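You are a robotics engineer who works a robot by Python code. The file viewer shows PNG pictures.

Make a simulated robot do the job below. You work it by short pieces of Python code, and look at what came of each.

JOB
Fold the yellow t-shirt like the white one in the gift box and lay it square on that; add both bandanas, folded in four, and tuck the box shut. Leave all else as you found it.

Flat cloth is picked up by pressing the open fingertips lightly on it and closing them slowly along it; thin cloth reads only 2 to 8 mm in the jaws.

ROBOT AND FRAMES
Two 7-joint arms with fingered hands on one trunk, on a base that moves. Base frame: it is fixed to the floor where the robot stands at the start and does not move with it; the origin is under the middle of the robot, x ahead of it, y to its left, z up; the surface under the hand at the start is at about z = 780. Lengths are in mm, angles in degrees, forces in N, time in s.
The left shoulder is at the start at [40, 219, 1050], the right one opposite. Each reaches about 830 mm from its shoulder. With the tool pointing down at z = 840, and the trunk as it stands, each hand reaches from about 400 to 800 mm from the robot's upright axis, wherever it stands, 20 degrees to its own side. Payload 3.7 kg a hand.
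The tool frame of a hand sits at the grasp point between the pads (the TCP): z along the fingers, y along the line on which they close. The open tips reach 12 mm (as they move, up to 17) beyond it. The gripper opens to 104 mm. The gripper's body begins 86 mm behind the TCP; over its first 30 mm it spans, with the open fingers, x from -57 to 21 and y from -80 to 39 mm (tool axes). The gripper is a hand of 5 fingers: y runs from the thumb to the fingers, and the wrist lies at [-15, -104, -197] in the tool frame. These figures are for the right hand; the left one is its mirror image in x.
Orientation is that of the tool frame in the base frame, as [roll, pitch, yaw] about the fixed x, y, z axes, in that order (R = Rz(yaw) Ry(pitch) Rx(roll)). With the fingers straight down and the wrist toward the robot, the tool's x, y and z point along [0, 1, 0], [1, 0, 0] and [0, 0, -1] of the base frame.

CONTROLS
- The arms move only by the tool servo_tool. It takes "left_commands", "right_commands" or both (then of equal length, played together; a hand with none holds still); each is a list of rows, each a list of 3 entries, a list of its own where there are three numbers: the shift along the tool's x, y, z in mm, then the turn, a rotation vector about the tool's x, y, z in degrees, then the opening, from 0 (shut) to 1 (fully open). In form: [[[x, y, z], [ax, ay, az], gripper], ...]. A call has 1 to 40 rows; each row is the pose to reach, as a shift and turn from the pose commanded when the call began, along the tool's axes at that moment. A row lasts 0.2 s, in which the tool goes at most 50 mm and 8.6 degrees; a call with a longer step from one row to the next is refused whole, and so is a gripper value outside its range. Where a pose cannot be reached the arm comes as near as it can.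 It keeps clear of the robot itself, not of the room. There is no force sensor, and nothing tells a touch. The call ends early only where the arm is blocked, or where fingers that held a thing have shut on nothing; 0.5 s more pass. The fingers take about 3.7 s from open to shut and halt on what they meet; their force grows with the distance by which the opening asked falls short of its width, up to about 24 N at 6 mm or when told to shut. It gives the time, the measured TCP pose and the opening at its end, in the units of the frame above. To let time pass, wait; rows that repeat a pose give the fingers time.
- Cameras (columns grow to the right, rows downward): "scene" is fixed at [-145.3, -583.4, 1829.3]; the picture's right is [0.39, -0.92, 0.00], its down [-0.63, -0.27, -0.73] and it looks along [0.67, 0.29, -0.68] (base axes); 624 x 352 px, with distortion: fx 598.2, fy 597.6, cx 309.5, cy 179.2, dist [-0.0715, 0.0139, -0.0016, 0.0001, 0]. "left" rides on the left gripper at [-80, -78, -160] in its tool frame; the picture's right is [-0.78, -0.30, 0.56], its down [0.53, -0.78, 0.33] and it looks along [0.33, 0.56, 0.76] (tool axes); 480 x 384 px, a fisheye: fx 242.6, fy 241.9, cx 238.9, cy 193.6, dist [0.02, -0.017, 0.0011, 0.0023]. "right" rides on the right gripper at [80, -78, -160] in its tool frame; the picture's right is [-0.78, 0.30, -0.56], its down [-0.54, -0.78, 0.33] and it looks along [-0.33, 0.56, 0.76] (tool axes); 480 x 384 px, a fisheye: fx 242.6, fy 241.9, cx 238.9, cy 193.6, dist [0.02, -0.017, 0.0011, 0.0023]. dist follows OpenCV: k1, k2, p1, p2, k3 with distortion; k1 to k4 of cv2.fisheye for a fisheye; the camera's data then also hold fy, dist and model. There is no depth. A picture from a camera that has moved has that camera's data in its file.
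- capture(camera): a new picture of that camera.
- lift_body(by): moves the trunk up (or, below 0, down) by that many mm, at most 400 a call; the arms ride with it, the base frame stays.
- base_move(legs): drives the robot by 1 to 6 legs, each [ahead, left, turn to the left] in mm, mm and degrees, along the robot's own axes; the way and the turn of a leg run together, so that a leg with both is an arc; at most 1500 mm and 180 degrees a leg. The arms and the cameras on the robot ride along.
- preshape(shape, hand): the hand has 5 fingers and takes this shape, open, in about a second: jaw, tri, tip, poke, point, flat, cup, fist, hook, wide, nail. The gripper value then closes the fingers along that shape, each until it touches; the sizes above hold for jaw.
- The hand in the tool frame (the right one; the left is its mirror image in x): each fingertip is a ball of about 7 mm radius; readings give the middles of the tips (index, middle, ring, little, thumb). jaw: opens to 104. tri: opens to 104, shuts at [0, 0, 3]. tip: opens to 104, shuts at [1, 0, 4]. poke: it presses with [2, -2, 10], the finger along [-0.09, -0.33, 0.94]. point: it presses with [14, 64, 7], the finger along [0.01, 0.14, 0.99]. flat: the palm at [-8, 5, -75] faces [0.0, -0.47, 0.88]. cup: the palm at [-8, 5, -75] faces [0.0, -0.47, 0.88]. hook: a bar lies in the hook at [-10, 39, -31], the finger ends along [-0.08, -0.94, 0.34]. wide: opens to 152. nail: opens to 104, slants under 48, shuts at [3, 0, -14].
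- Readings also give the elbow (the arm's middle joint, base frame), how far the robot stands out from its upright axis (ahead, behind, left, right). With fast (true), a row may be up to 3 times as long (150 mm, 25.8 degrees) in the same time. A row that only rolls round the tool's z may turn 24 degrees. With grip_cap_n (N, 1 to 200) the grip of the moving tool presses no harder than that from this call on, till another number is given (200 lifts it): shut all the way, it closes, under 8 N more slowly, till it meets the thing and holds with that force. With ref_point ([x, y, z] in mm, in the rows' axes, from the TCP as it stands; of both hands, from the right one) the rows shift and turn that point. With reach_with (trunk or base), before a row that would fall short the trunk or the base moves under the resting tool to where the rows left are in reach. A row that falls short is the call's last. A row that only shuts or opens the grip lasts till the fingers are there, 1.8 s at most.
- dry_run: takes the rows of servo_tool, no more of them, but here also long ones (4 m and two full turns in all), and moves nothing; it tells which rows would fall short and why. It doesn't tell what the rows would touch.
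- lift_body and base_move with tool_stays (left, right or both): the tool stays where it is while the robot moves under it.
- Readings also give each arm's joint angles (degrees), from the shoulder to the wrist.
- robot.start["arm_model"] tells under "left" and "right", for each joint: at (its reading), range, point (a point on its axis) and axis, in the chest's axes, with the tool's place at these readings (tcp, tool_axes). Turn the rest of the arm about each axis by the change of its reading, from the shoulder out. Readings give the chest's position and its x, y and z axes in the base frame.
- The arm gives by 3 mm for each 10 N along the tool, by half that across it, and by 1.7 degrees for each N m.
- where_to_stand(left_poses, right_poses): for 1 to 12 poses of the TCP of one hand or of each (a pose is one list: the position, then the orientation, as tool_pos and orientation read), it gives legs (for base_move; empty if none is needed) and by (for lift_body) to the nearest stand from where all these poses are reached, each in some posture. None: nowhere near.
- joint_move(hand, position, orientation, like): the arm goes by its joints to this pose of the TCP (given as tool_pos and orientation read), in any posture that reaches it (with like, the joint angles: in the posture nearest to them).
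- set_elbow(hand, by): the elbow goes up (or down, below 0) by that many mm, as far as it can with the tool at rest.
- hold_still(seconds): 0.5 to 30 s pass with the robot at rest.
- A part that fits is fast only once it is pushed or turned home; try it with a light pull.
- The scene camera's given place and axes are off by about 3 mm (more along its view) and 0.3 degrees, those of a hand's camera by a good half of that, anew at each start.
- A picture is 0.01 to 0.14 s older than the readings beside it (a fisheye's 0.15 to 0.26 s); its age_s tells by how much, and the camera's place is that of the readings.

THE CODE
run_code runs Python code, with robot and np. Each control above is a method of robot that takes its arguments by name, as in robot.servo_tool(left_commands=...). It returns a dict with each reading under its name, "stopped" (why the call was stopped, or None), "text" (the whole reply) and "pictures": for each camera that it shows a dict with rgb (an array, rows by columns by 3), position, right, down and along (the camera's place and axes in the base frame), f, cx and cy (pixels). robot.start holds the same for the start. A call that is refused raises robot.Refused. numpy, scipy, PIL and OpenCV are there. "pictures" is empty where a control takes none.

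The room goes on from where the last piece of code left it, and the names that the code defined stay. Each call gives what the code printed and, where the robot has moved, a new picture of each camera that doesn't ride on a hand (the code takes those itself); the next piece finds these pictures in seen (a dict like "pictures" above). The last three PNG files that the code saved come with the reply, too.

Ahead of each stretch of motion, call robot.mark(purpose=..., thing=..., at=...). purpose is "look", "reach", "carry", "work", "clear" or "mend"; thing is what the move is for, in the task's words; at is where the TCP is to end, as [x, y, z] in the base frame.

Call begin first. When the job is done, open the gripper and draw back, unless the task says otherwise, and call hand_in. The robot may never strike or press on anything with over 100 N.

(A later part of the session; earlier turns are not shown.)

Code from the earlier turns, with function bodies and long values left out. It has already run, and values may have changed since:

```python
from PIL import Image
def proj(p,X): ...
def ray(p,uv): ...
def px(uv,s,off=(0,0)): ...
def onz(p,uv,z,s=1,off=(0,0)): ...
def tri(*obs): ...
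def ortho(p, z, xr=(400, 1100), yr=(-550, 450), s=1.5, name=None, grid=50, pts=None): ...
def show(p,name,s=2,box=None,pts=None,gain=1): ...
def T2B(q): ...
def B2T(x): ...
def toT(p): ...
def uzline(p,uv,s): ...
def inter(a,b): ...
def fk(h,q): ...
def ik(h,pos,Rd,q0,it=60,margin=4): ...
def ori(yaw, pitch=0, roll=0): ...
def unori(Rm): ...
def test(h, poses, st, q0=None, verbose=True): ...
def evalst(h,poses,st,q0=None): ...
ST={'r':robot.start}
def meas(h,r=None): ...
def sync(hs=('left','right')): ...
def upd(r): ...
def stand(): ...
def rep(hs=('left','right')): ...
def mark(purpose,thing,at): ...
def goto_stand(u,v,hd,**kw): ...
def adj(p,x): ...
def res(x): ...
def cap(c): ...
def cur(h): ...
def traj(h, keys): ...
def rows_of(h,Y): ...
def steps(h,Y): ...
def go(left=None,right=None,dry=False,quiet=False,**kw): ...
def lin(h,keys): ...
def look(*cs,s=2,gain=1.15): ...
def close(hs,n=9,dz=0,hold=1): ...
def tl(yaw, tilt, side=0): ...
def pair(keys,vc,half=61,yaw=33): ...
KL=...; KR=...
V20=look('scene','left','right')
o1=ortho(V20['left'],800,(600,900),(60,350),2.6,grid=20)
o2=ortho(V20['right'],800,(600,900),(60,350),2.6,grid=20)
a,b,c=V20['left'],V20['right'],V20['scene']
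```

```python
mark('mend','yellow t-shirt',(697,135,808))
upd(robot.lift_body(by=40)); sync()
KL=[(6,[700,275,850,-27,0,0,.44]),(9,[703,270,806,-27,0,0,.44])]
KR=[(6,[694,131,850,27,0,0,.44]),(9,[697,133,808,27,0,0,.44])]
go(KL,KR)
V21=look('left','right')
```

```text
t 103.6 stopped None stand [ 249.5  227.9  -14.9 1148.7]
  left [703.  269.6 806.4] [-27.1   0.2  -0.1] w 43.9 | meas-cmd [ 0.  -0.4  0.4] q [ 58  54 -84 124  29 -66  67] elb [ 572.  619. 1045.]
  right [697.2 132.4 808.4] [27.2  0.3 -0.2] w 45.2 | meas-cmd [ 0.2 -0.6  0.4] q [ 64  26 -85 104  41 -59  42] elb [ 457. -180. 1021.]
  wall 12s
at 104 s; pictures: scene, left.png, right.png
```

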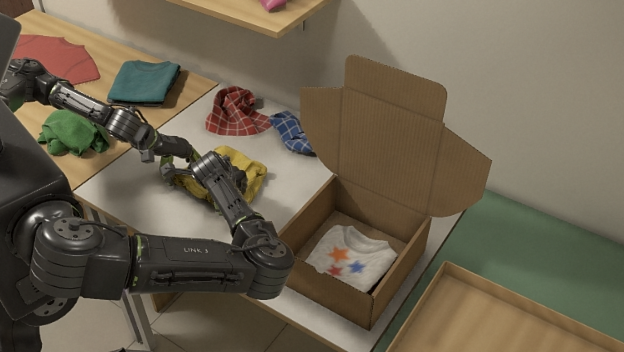

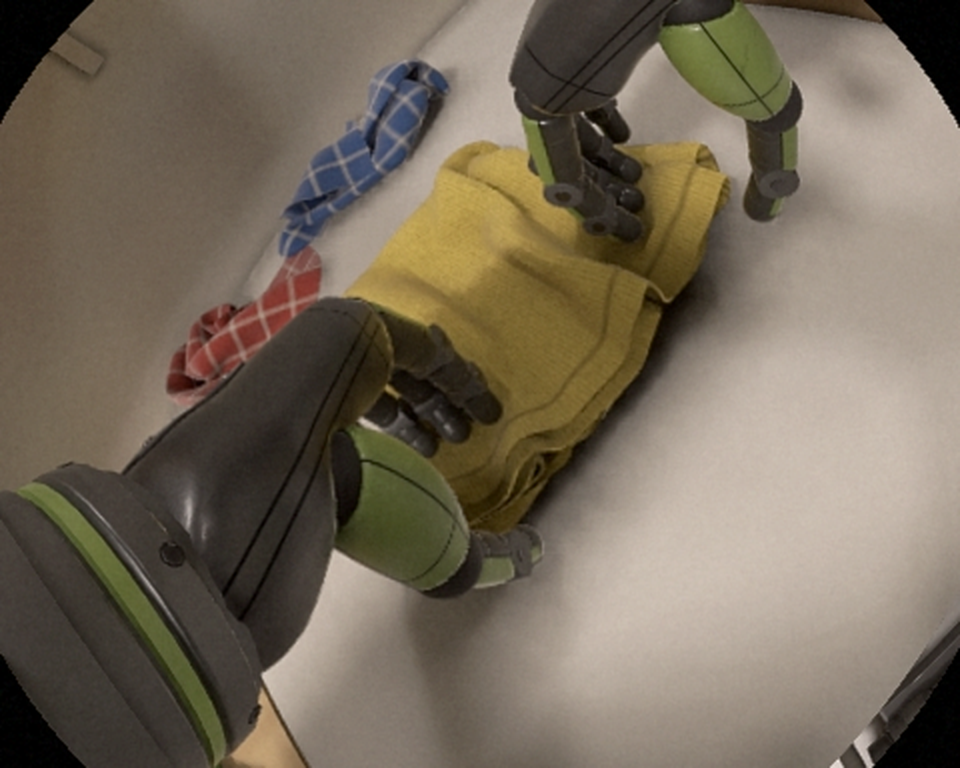

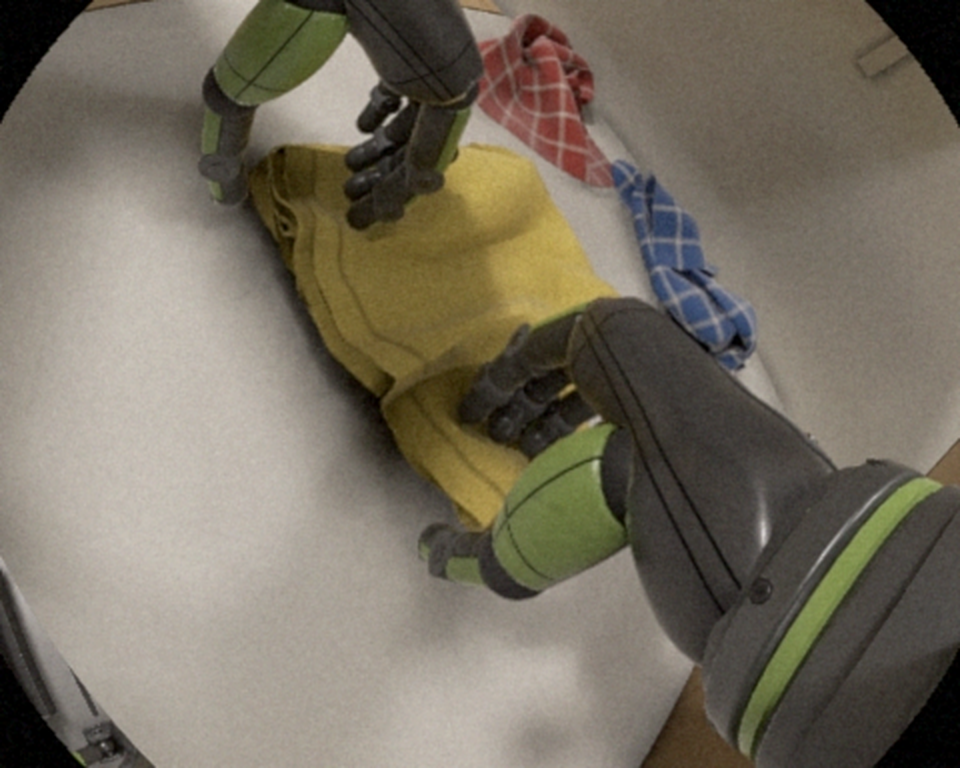

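```python
close(['left','right'],n=9,dz=-1)
V22=look('left','right')
```

```text
t 107.1 stopped None stand [ 249.5  227.9  -14.9 1148.7]
  left [703.3 269.5 805.6] [-27.1   0.2  -0.1] w 4.0 | meas-cmd [ 0.3 -0.5  0.6] q [ 58  54 -84 124  29 -66  67] elb [ 572.  619. 1044.]
  right [697.6 132.2 807.6] [27.2  0.3 -0.2] w 6.9 | meas-cmd [ 0.6 -0.8  0.6] q [ 64  26 -85 103  41 -59  42] elb [ 457. -180. 1021.]
  wall 53s
left [[-4.7, 9.7, 3.4], [10.5, 8.0, 2.7], [27.8, 4.6, 1.3], [41.7, 7.0, -11.7], [0.6, -2.9, 0.7]]
right [[7.9, 11.9, 4.0], [-12.0, 9.6, 3.9], [-26.8, 7.1, 1.0], [-42.5, 9.7, -12.2], [2.1, -1.8, -0.1]]
at 107 s; pictures: scene, left.png, right.png
```

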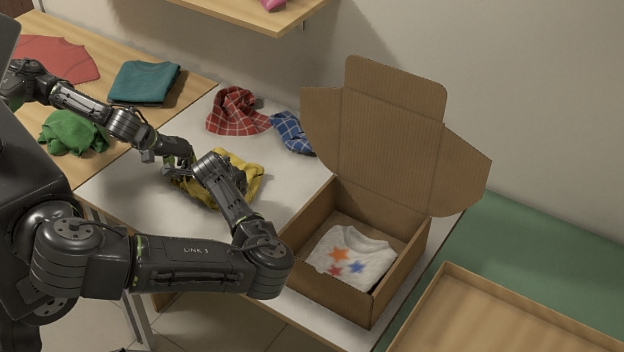

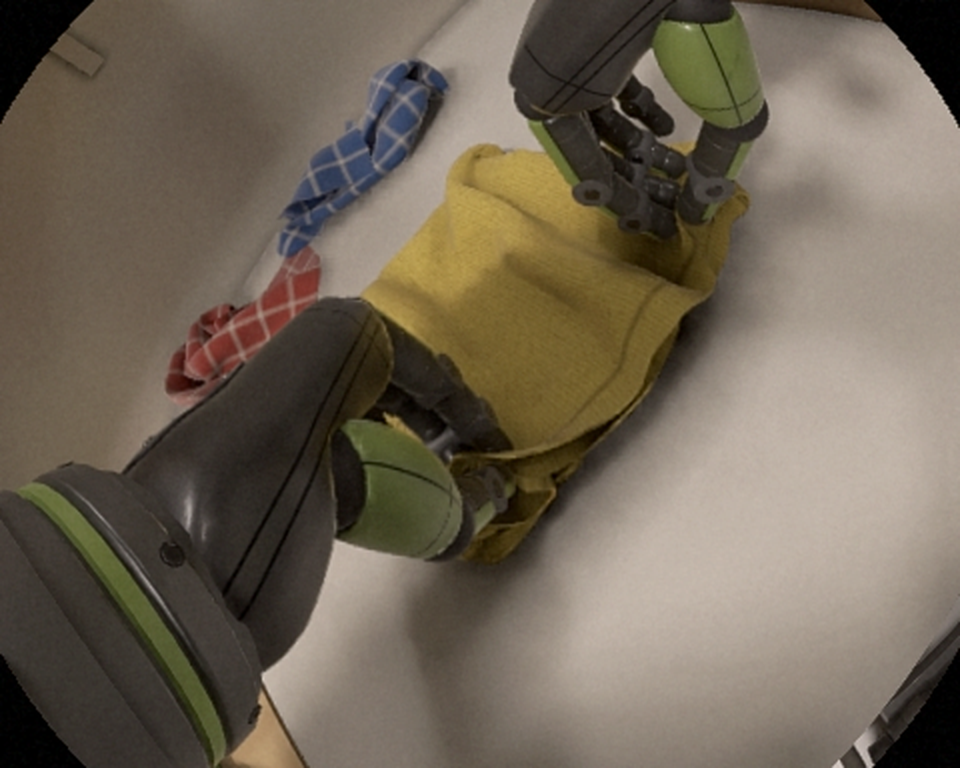

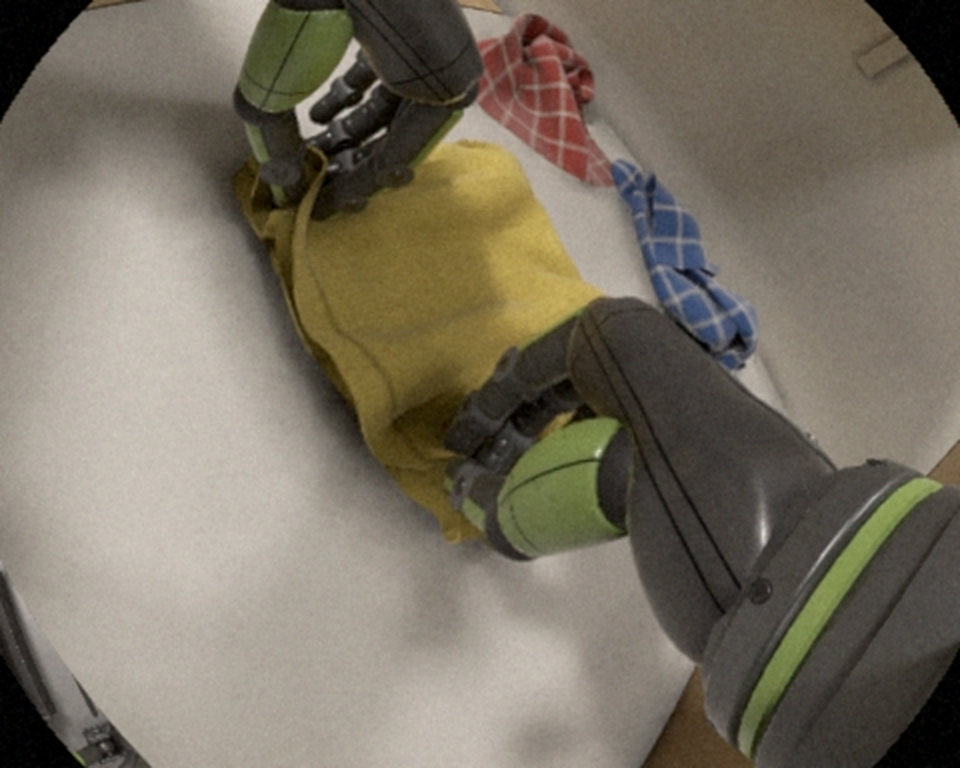

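```python
KL=[(9,[598,250,806]+tl(-27,-5)+[0])]
KR=[(9,[592,113,808]+tl(27,-5)+[0])]
go(KL,KR,dry=True)
mark('mend','yellow t-shirt',(592,113,808))
go(KL,KR)
V23=look('scene','left','right')
print([onz(V23['left'],uv,805,2).round() for uv in [(470,150),(400,260)]])
```

```text
{'left': (np.float64(16.1), np.float64(0.8)), 'right': (np.float64(16.1), np.float64(0.8))}
every row is in reach
left fingertips at the last pose, as now bent (base frame): [[639.0, 127.0, 802.0], [646.0, 140.0, 802.0], [655.0, 155.0, 804.0], [666.0, 165.0, 816.0], [632.0, 139.0, 805.0]]
right fingertips at the last pose, as now bent (base frame): [[612.0, 13.0, 803.0], [616.0, -7.0, 803.0], [617.0, -22.0, 805.0], [625.0, -37.0, 818.0], [601.0, 3.0, 808.0]]
t 109.4 stopped None stand [ 249.5  227.9  -14.9 1149.8]
  left [597.8 249.4 806.7] [-27.   -4.3  -2.5] w 1.7 | meas-cmd [-0.2 -0.6  0.7] q [ 54  49 -87 138  24 -81  79] elb [ 573.  600. 1020.]
  right [592.6 111.7 808.1] [27.  -4.2  1.9] w 6.9 | meas-cmd [ 0.6 -1.3  0.1] q [ 60  36 -86 123  38 -67  50] elb [ 412. -221. 1015.]
  wall 37s
[array([728., 113., 805.]), array([720., 191., 805.])]
at 109 s; pictures: scene, scene_z.png, left.png, right.png
```

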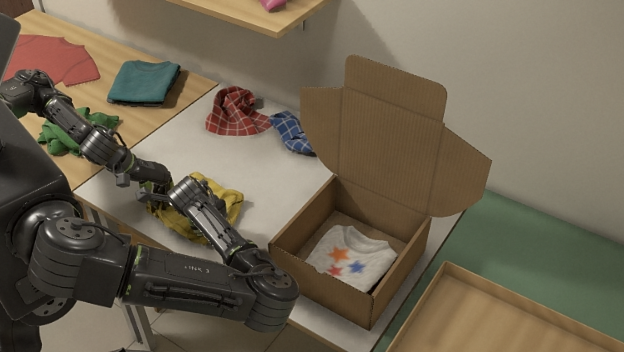

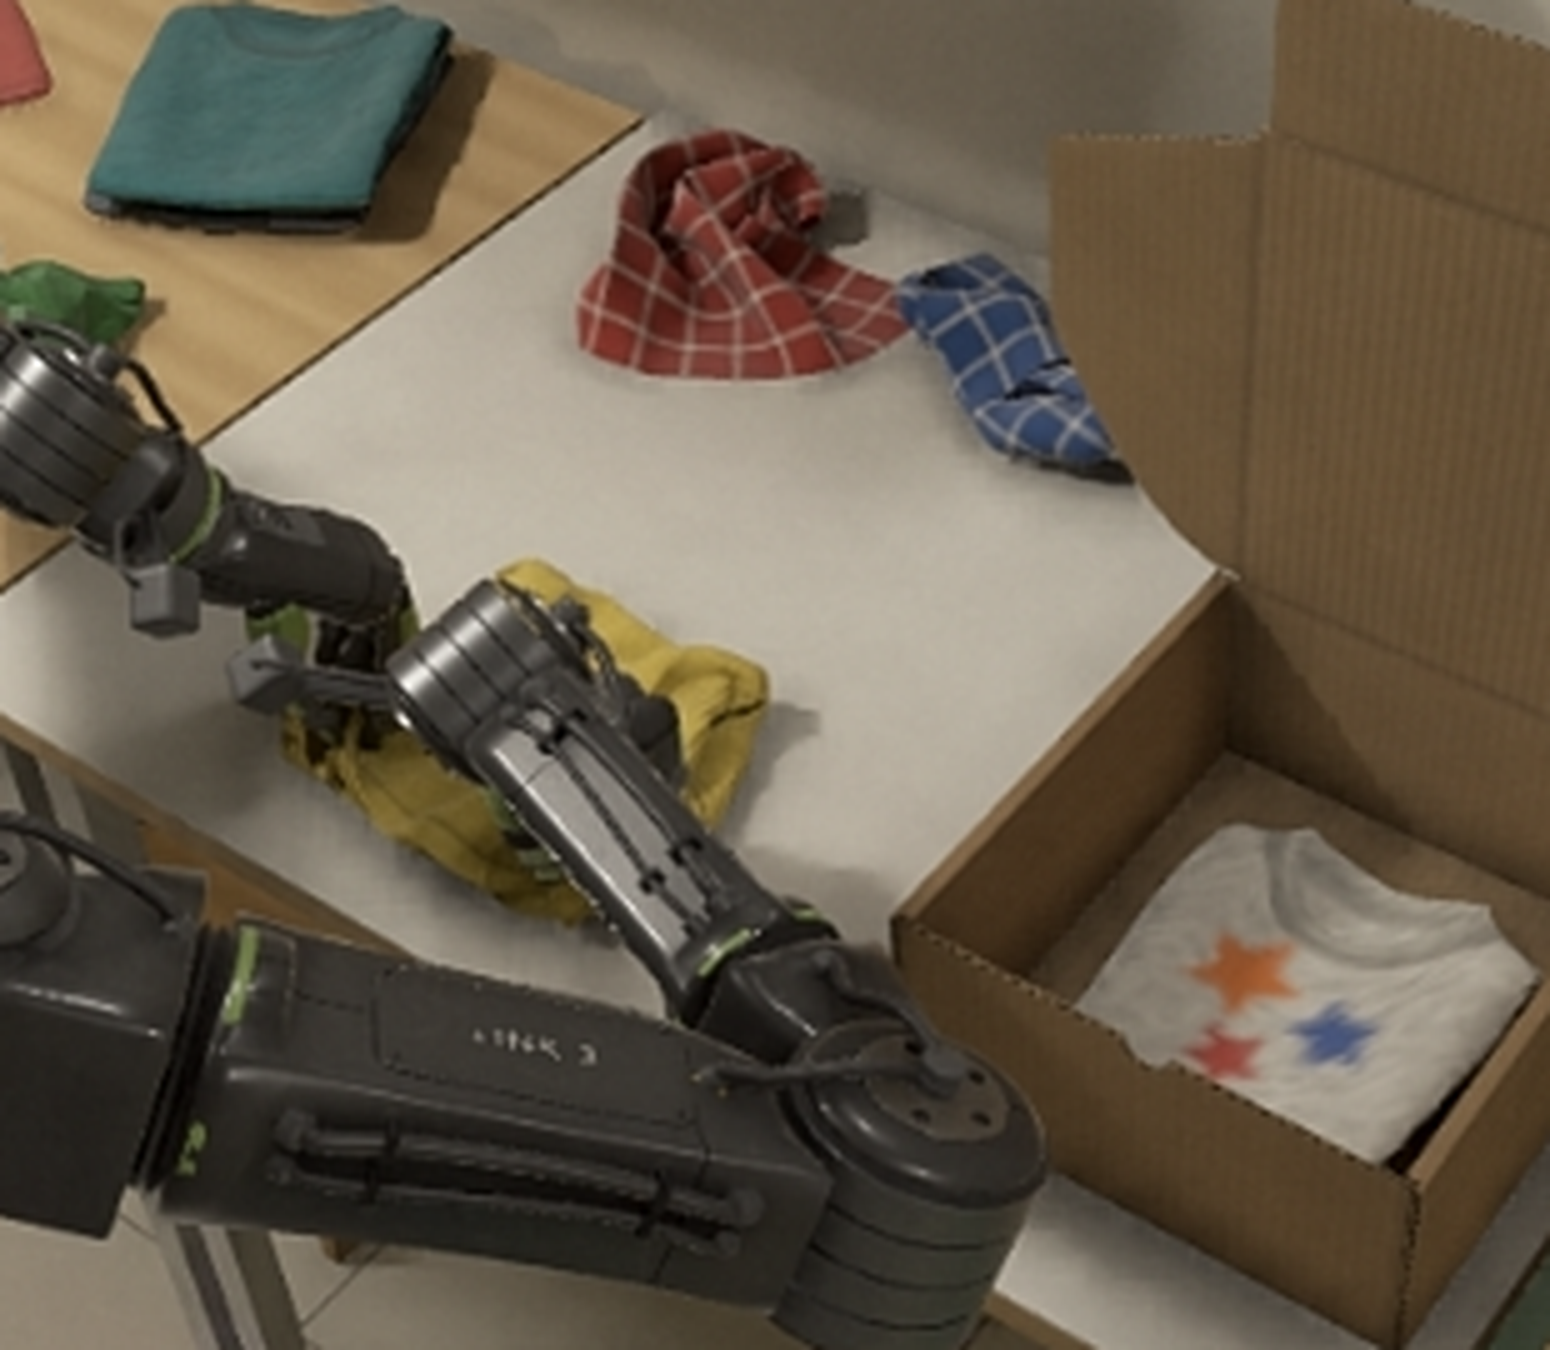

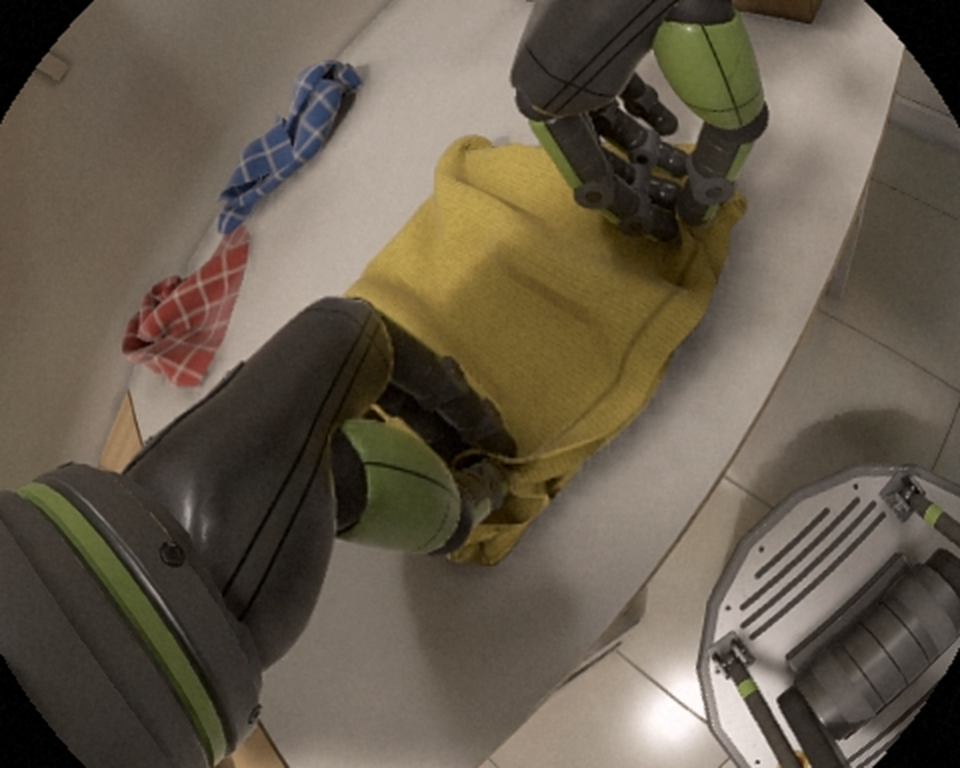

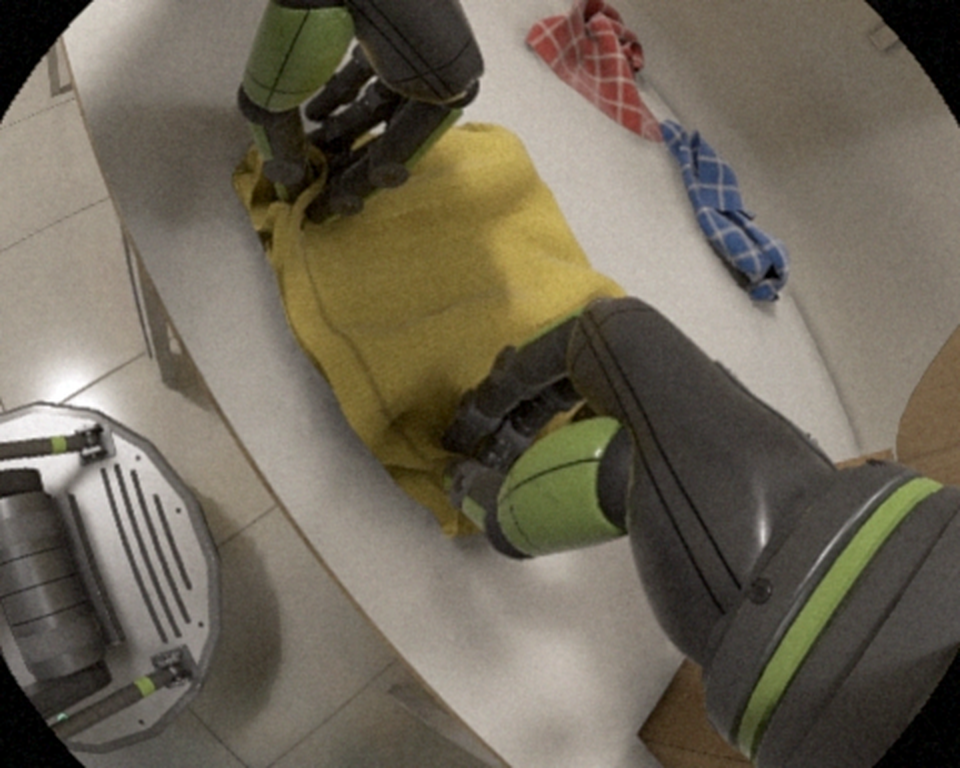

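```python
def pair2(keys):
    KL=[];KR=[]
    for n,u,v,z,tilt,g,hf,yw in keys:
        KL.append((n,[u+3,v+hf,z-1]+tl(-yw,tilt)+[g]));KR.append((n,[u-3,v-hf,z+1]+tl(yw,tilt)+[g]))
    return KL,KR
KL,KR=pair2([(4,618,181,862,-3,0,70,27),(8,675,181,920,0,0,73,27),(12,752,181,942,5,0,76,27)])
go(KL,KR,dry=True)
mark('mend','yellow t-shirt',(749,105,943))
go(KL,KR)
V24=look('scene','left','right')
```

```text
{'left': (np.float64(25.4), np.float64(1.6)), 'right': (np.float64(25.4), np.float64(1.6))}
every row is in reach
left fingertips at the last pose, as now bent (base frame): [[794.0, 104.0, 938.0], [803.0, 118.0, 939.0], [808.0, 135.0, 943.0], [817.0, 145.0, 956.0], [789.0, 117.0, 942.0]]
right fingertips at the last pose, as now bent (base frame): [[765.0, -23.0, 941.0], [768.0, -42.0, 941.0], [769.0, -58.0, 945.0], [774.0, -73.0, 958.0], [753.0, -33.0, 944.0]]
t 112.2 stopped None stand [ 249.5  227.9  -14.9 1149.9]
  left [754.8 257.2 941.8] [-27.    4.6   2.2] w 1.7 | meas-cmd [-0.2  0.2  0.8] q [ 73  52 -74 123  46 -76  58] elb [ 599.  605. 1095.]
  right [748.9 104.4 944.2] [27.2  4.6 -2.4] w 6.9 | meas-cmd [-0.1 -0.6  1.2] q [ 77  27 -77 102  56 -65  34] elb [ 474. -193. 1090.]
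  wall 31s
at 113 s; pictures: scene, scene_z.png, left.png, right.png
```

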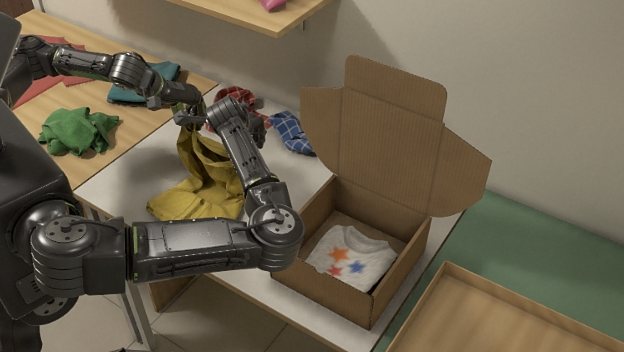

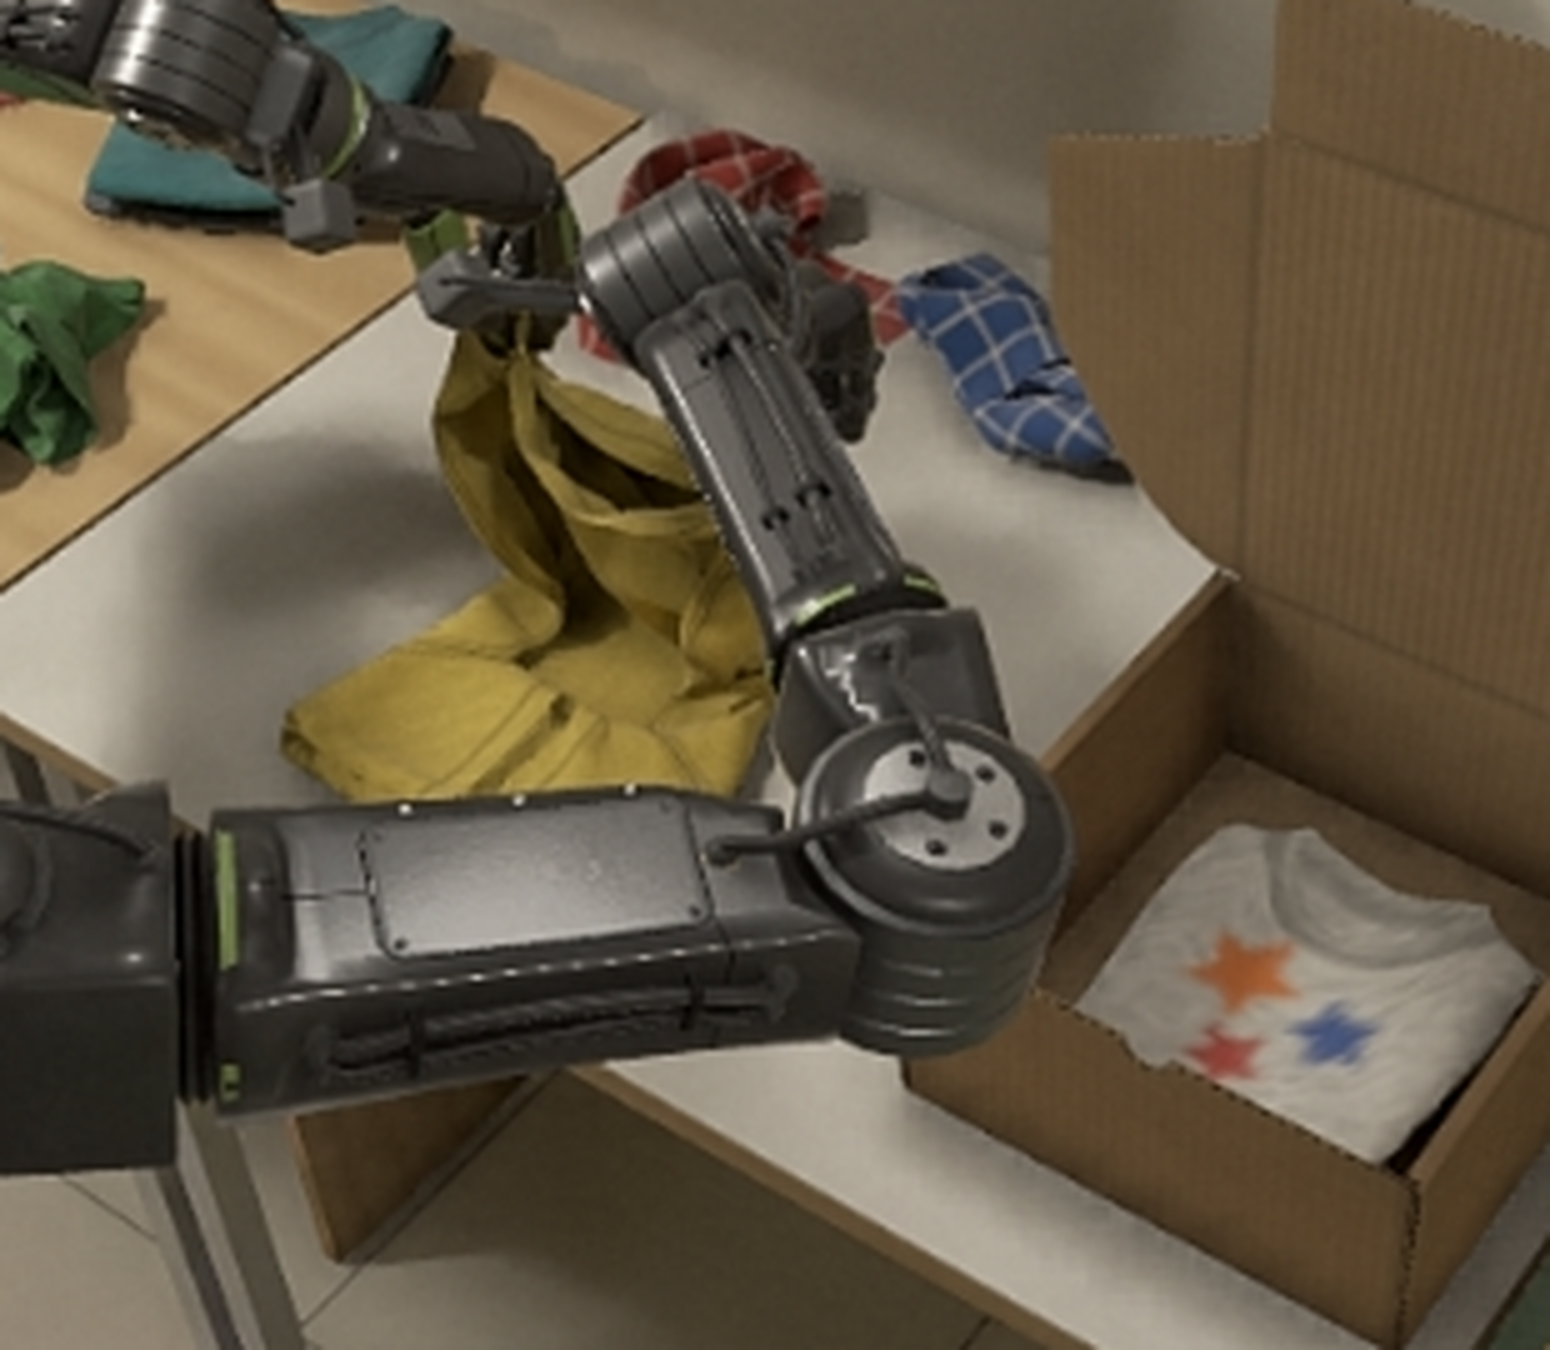

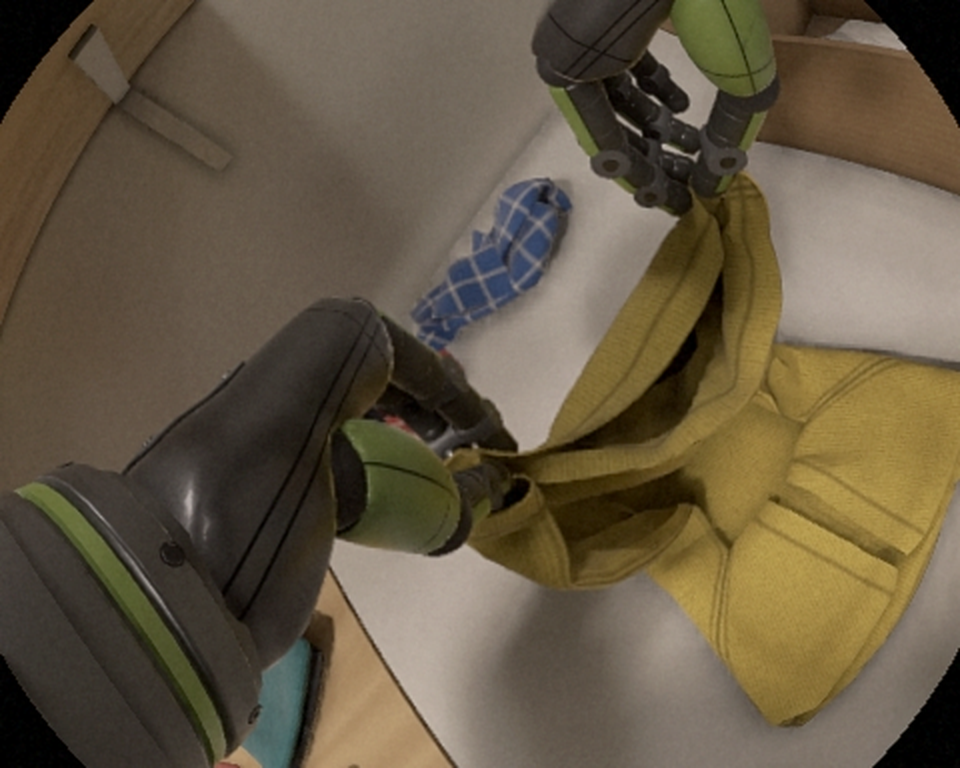

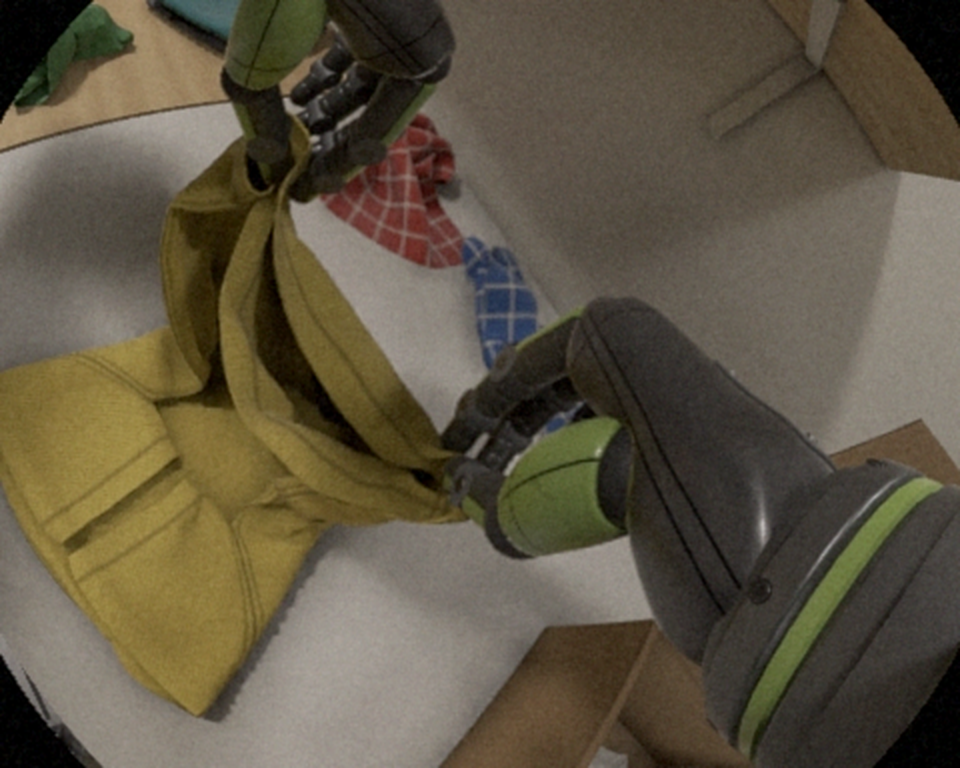

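```python
KL,KR=pair2([(4,815,178,905,10,0,84,27),(8,872,176,850,15,0,88,27),(13,918,175,808,20,0,89,27)])
go(KL,KR,dry=True)
test('right',[k[1] for k in KR],stand(),np.array(ST['r']['right_joint angles']))
mark('mend','yellow t-shirt',(915,86,809))
go(KL,KR)
V25=look('scene','left','right')
```

```text
{'left': (np.float64(21.8), np.float64(1.5)), 'right': (np.float64(22.0), np.float64(1.5))}
every row is in reach
left fingertips at the last pose, as now bent (base frame): [[959.0, 80.0, 806.0], [968.0, 94.0, 809.0], [972.0, 111.0, 813.0], [978.0, 122.0, 827.0], [954.0, 93.0, 808.0]]
right fingertips at the last pose, as now bent (base frame): [[926.0, -72.0, 810.0], [929.0, -90.0, 812.0], [929.0, -107.0, 816.0], [930.0, -121.0, 831.0], [914.0, -81.0, 810.0]]
right [812, 94, 906, np.float64(27.356399074755764), np.float64(8.900653762427497), np.float64(-4.576811889160924), 0] err 0.0 [ 73.  23. -78.  88.  52. -53.  26.] elbow [ 482. -170. 1069.] wrist [ 693.   33. 1085.]
right [869, 88, 851, np.float64(27.81162719998539), np.float64(13.332955718746762), np.float64(-6.935747209688406), 0] err 0.0 [ 69.  17. -80.  71.  48. -39.  19.] elbow [ 492. -137. 1042.] wrist [ 735.   27. 1019.]
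right [915, 86, 809, np.float64(28.467685288633003), np.float64(17.742653461406384), np.float64(-9.382716937857163), 0] err 0.0 [ 66.   9. -81.  52.  51. -25.  10.] elbow [ 505.  -94. 1026.] wrist [767.  25. 965.]
t 119.7 stopped None stand [ 249.5  227.9  -14.9 1150.2]
  left [921.5 263.5 807.7] [-28.4  18.    9.2] w 1.7 | meas-cmd [ 0.5 -0.5  0.7] q [ 59  41 -78  85  18 -42  55] elb [ 602.  558. 1027.]
  right [915.9  85.9 810.9] [28.7 18.1 -9.7] w 4.3 | meas-cmd [ 0.9 -0.1  1.9] q [ 66   9 -81  53  48 -26  12] elb [ 505. -100. 1026.]
  wall 36s
at 120 s; pictures: scene, scene_z.png, left.png, right.png
```

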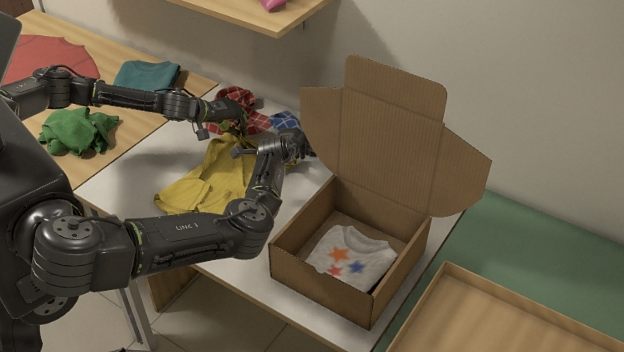

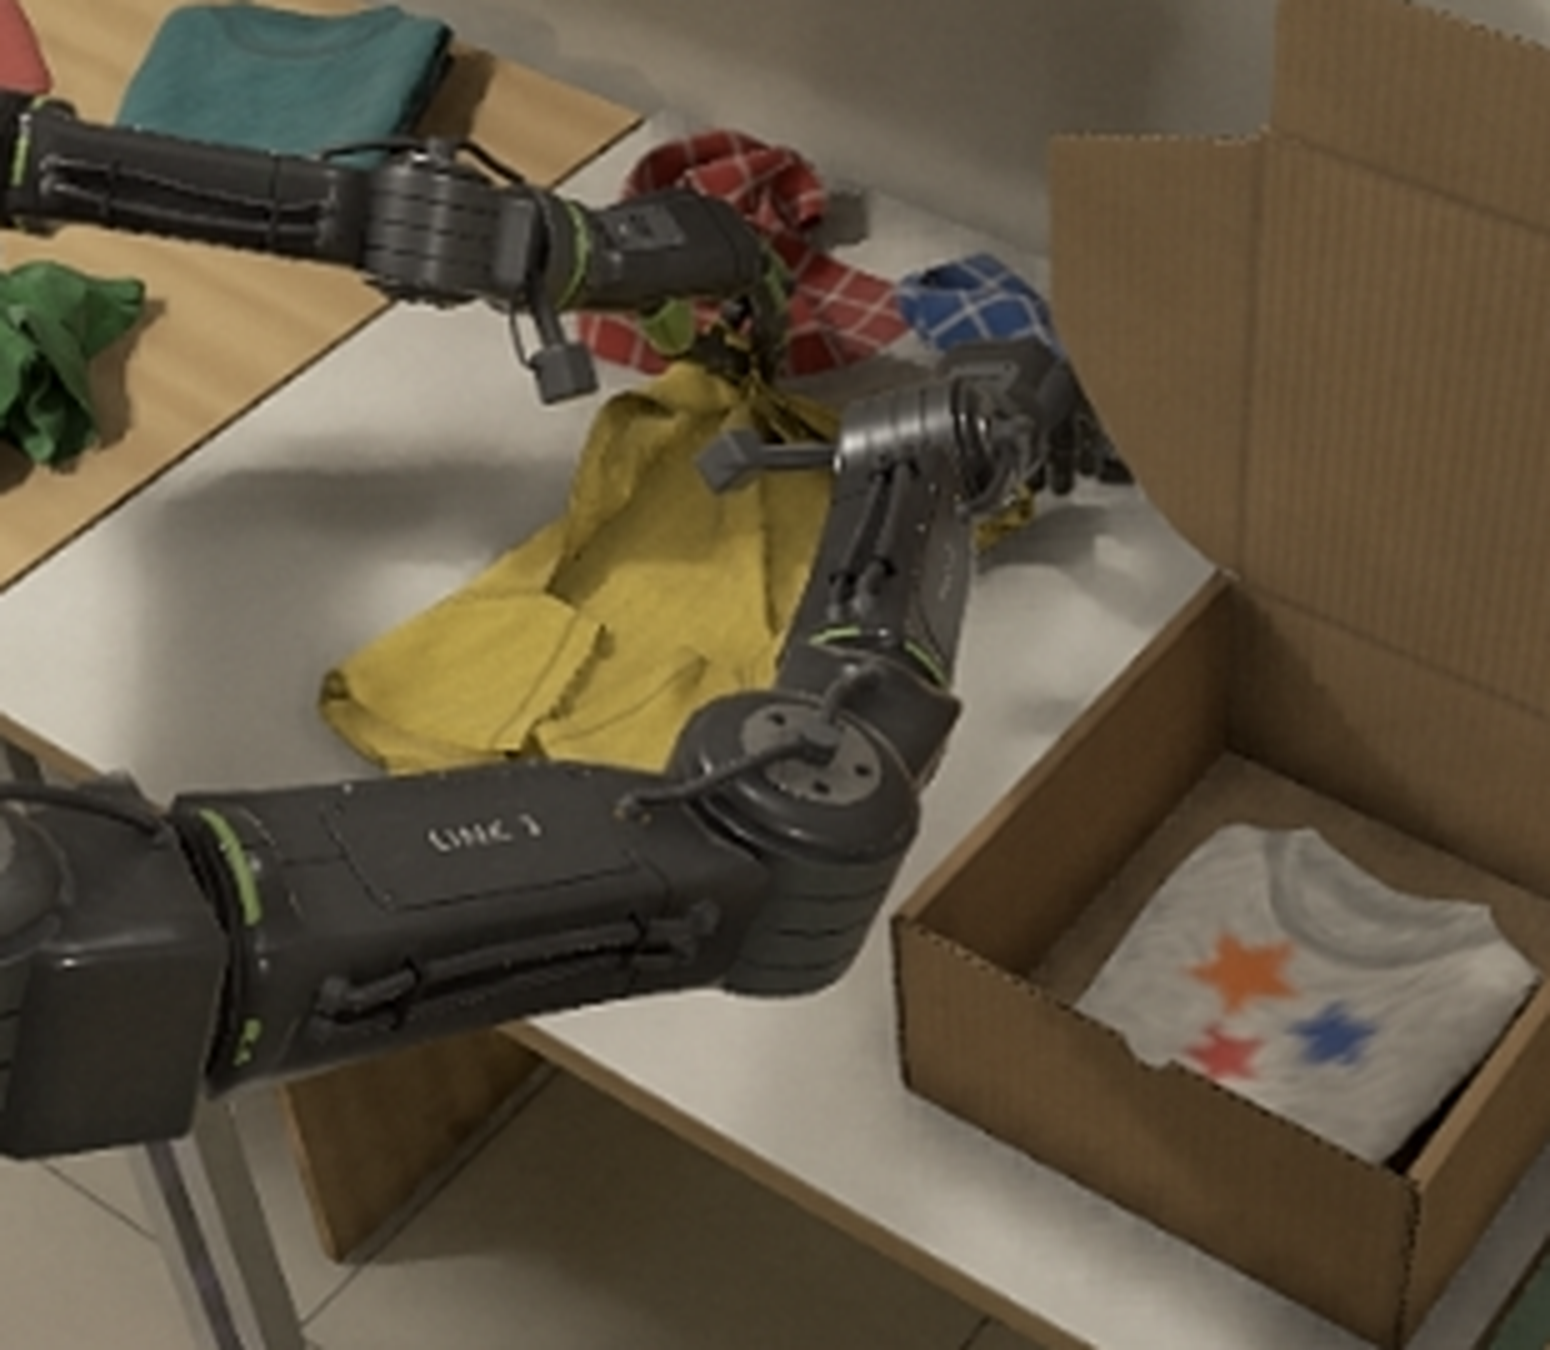

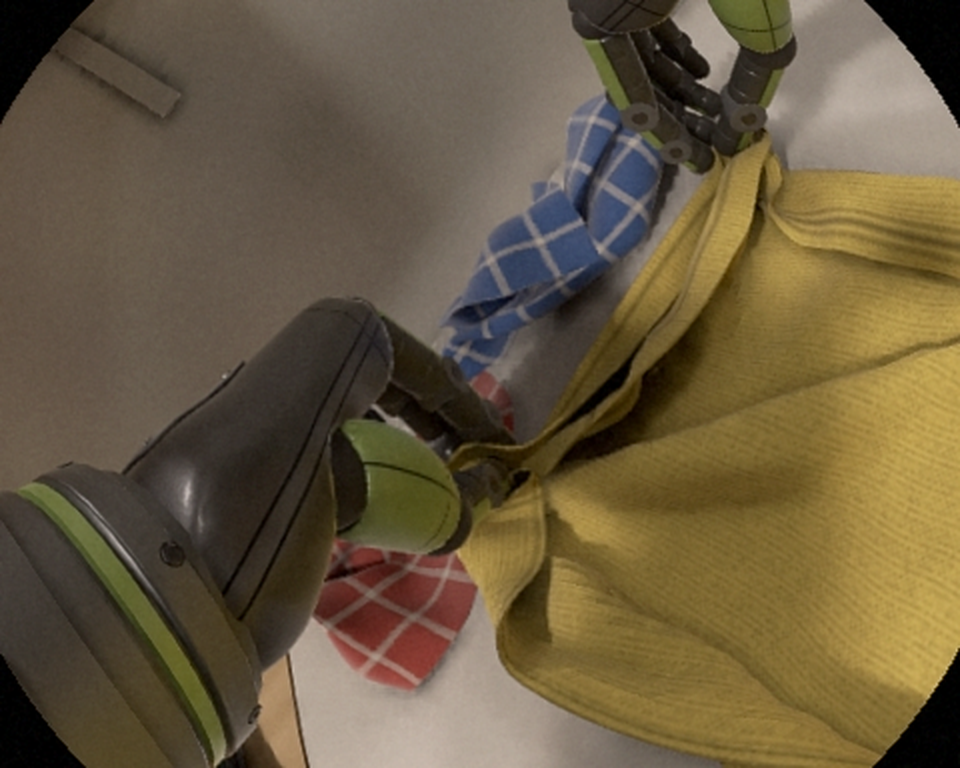

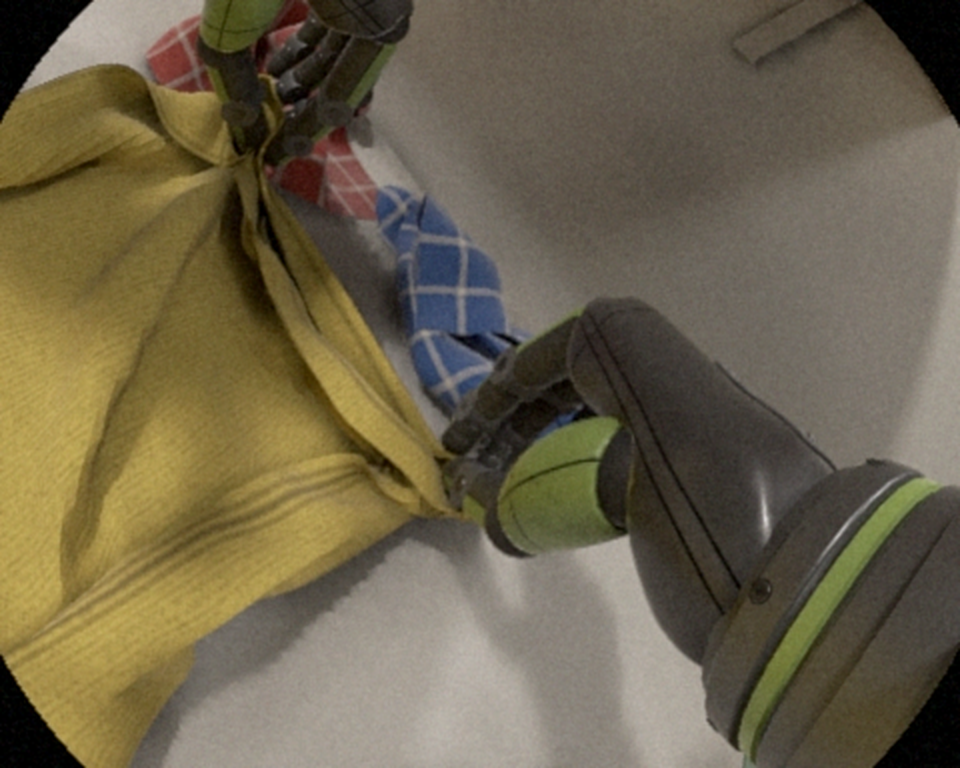

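```python
KL,KR=pair2([(2,920,175,811,20,.12,89,27),(6,922,175,824,20,.36,90,27),(9,905,175,870,15,.4,92,27),(16,770,175,935,0,.4,105,27)])
mark('clear','yellow t-shirt',(767,70,936))
go(KL,KR)
V26=look('scene','left','right')
def two(V,z,xr,yr,s,name='o1.png',cams=('left','right'),pts=None,grid=20):
    Image.fromarray(np.hstack([ortho(V[c],z,xr,yr,s,grid=grid,pts=pts) for c in cams])).save(name)
two(V26,792,(540,980),(20,350),2.3)
```

```text
t 123.6 stopped None stand [ 249.5  227.9  -14.9 1150. ]
  left [772.7 280.  934.2] [-27.    0.3   0.1] w 40.6 | meas-cmd [-0.3  0.   0.2] q [ 75  55 -75 117  55 -72  52] elb [ 590.  618. 1104.]
  right [767.2  68.9 937.3] [27.   0.2 -0.1] w 41.2 | meas-cmd [ 0.2 -1.1  1.3] q [ 79  28 -78  94  66 -63  25] elb [ 472. -199. 1101.]
  wall 20s
at 124 s; pictures: scene, left.png, right.png, o1.png
```

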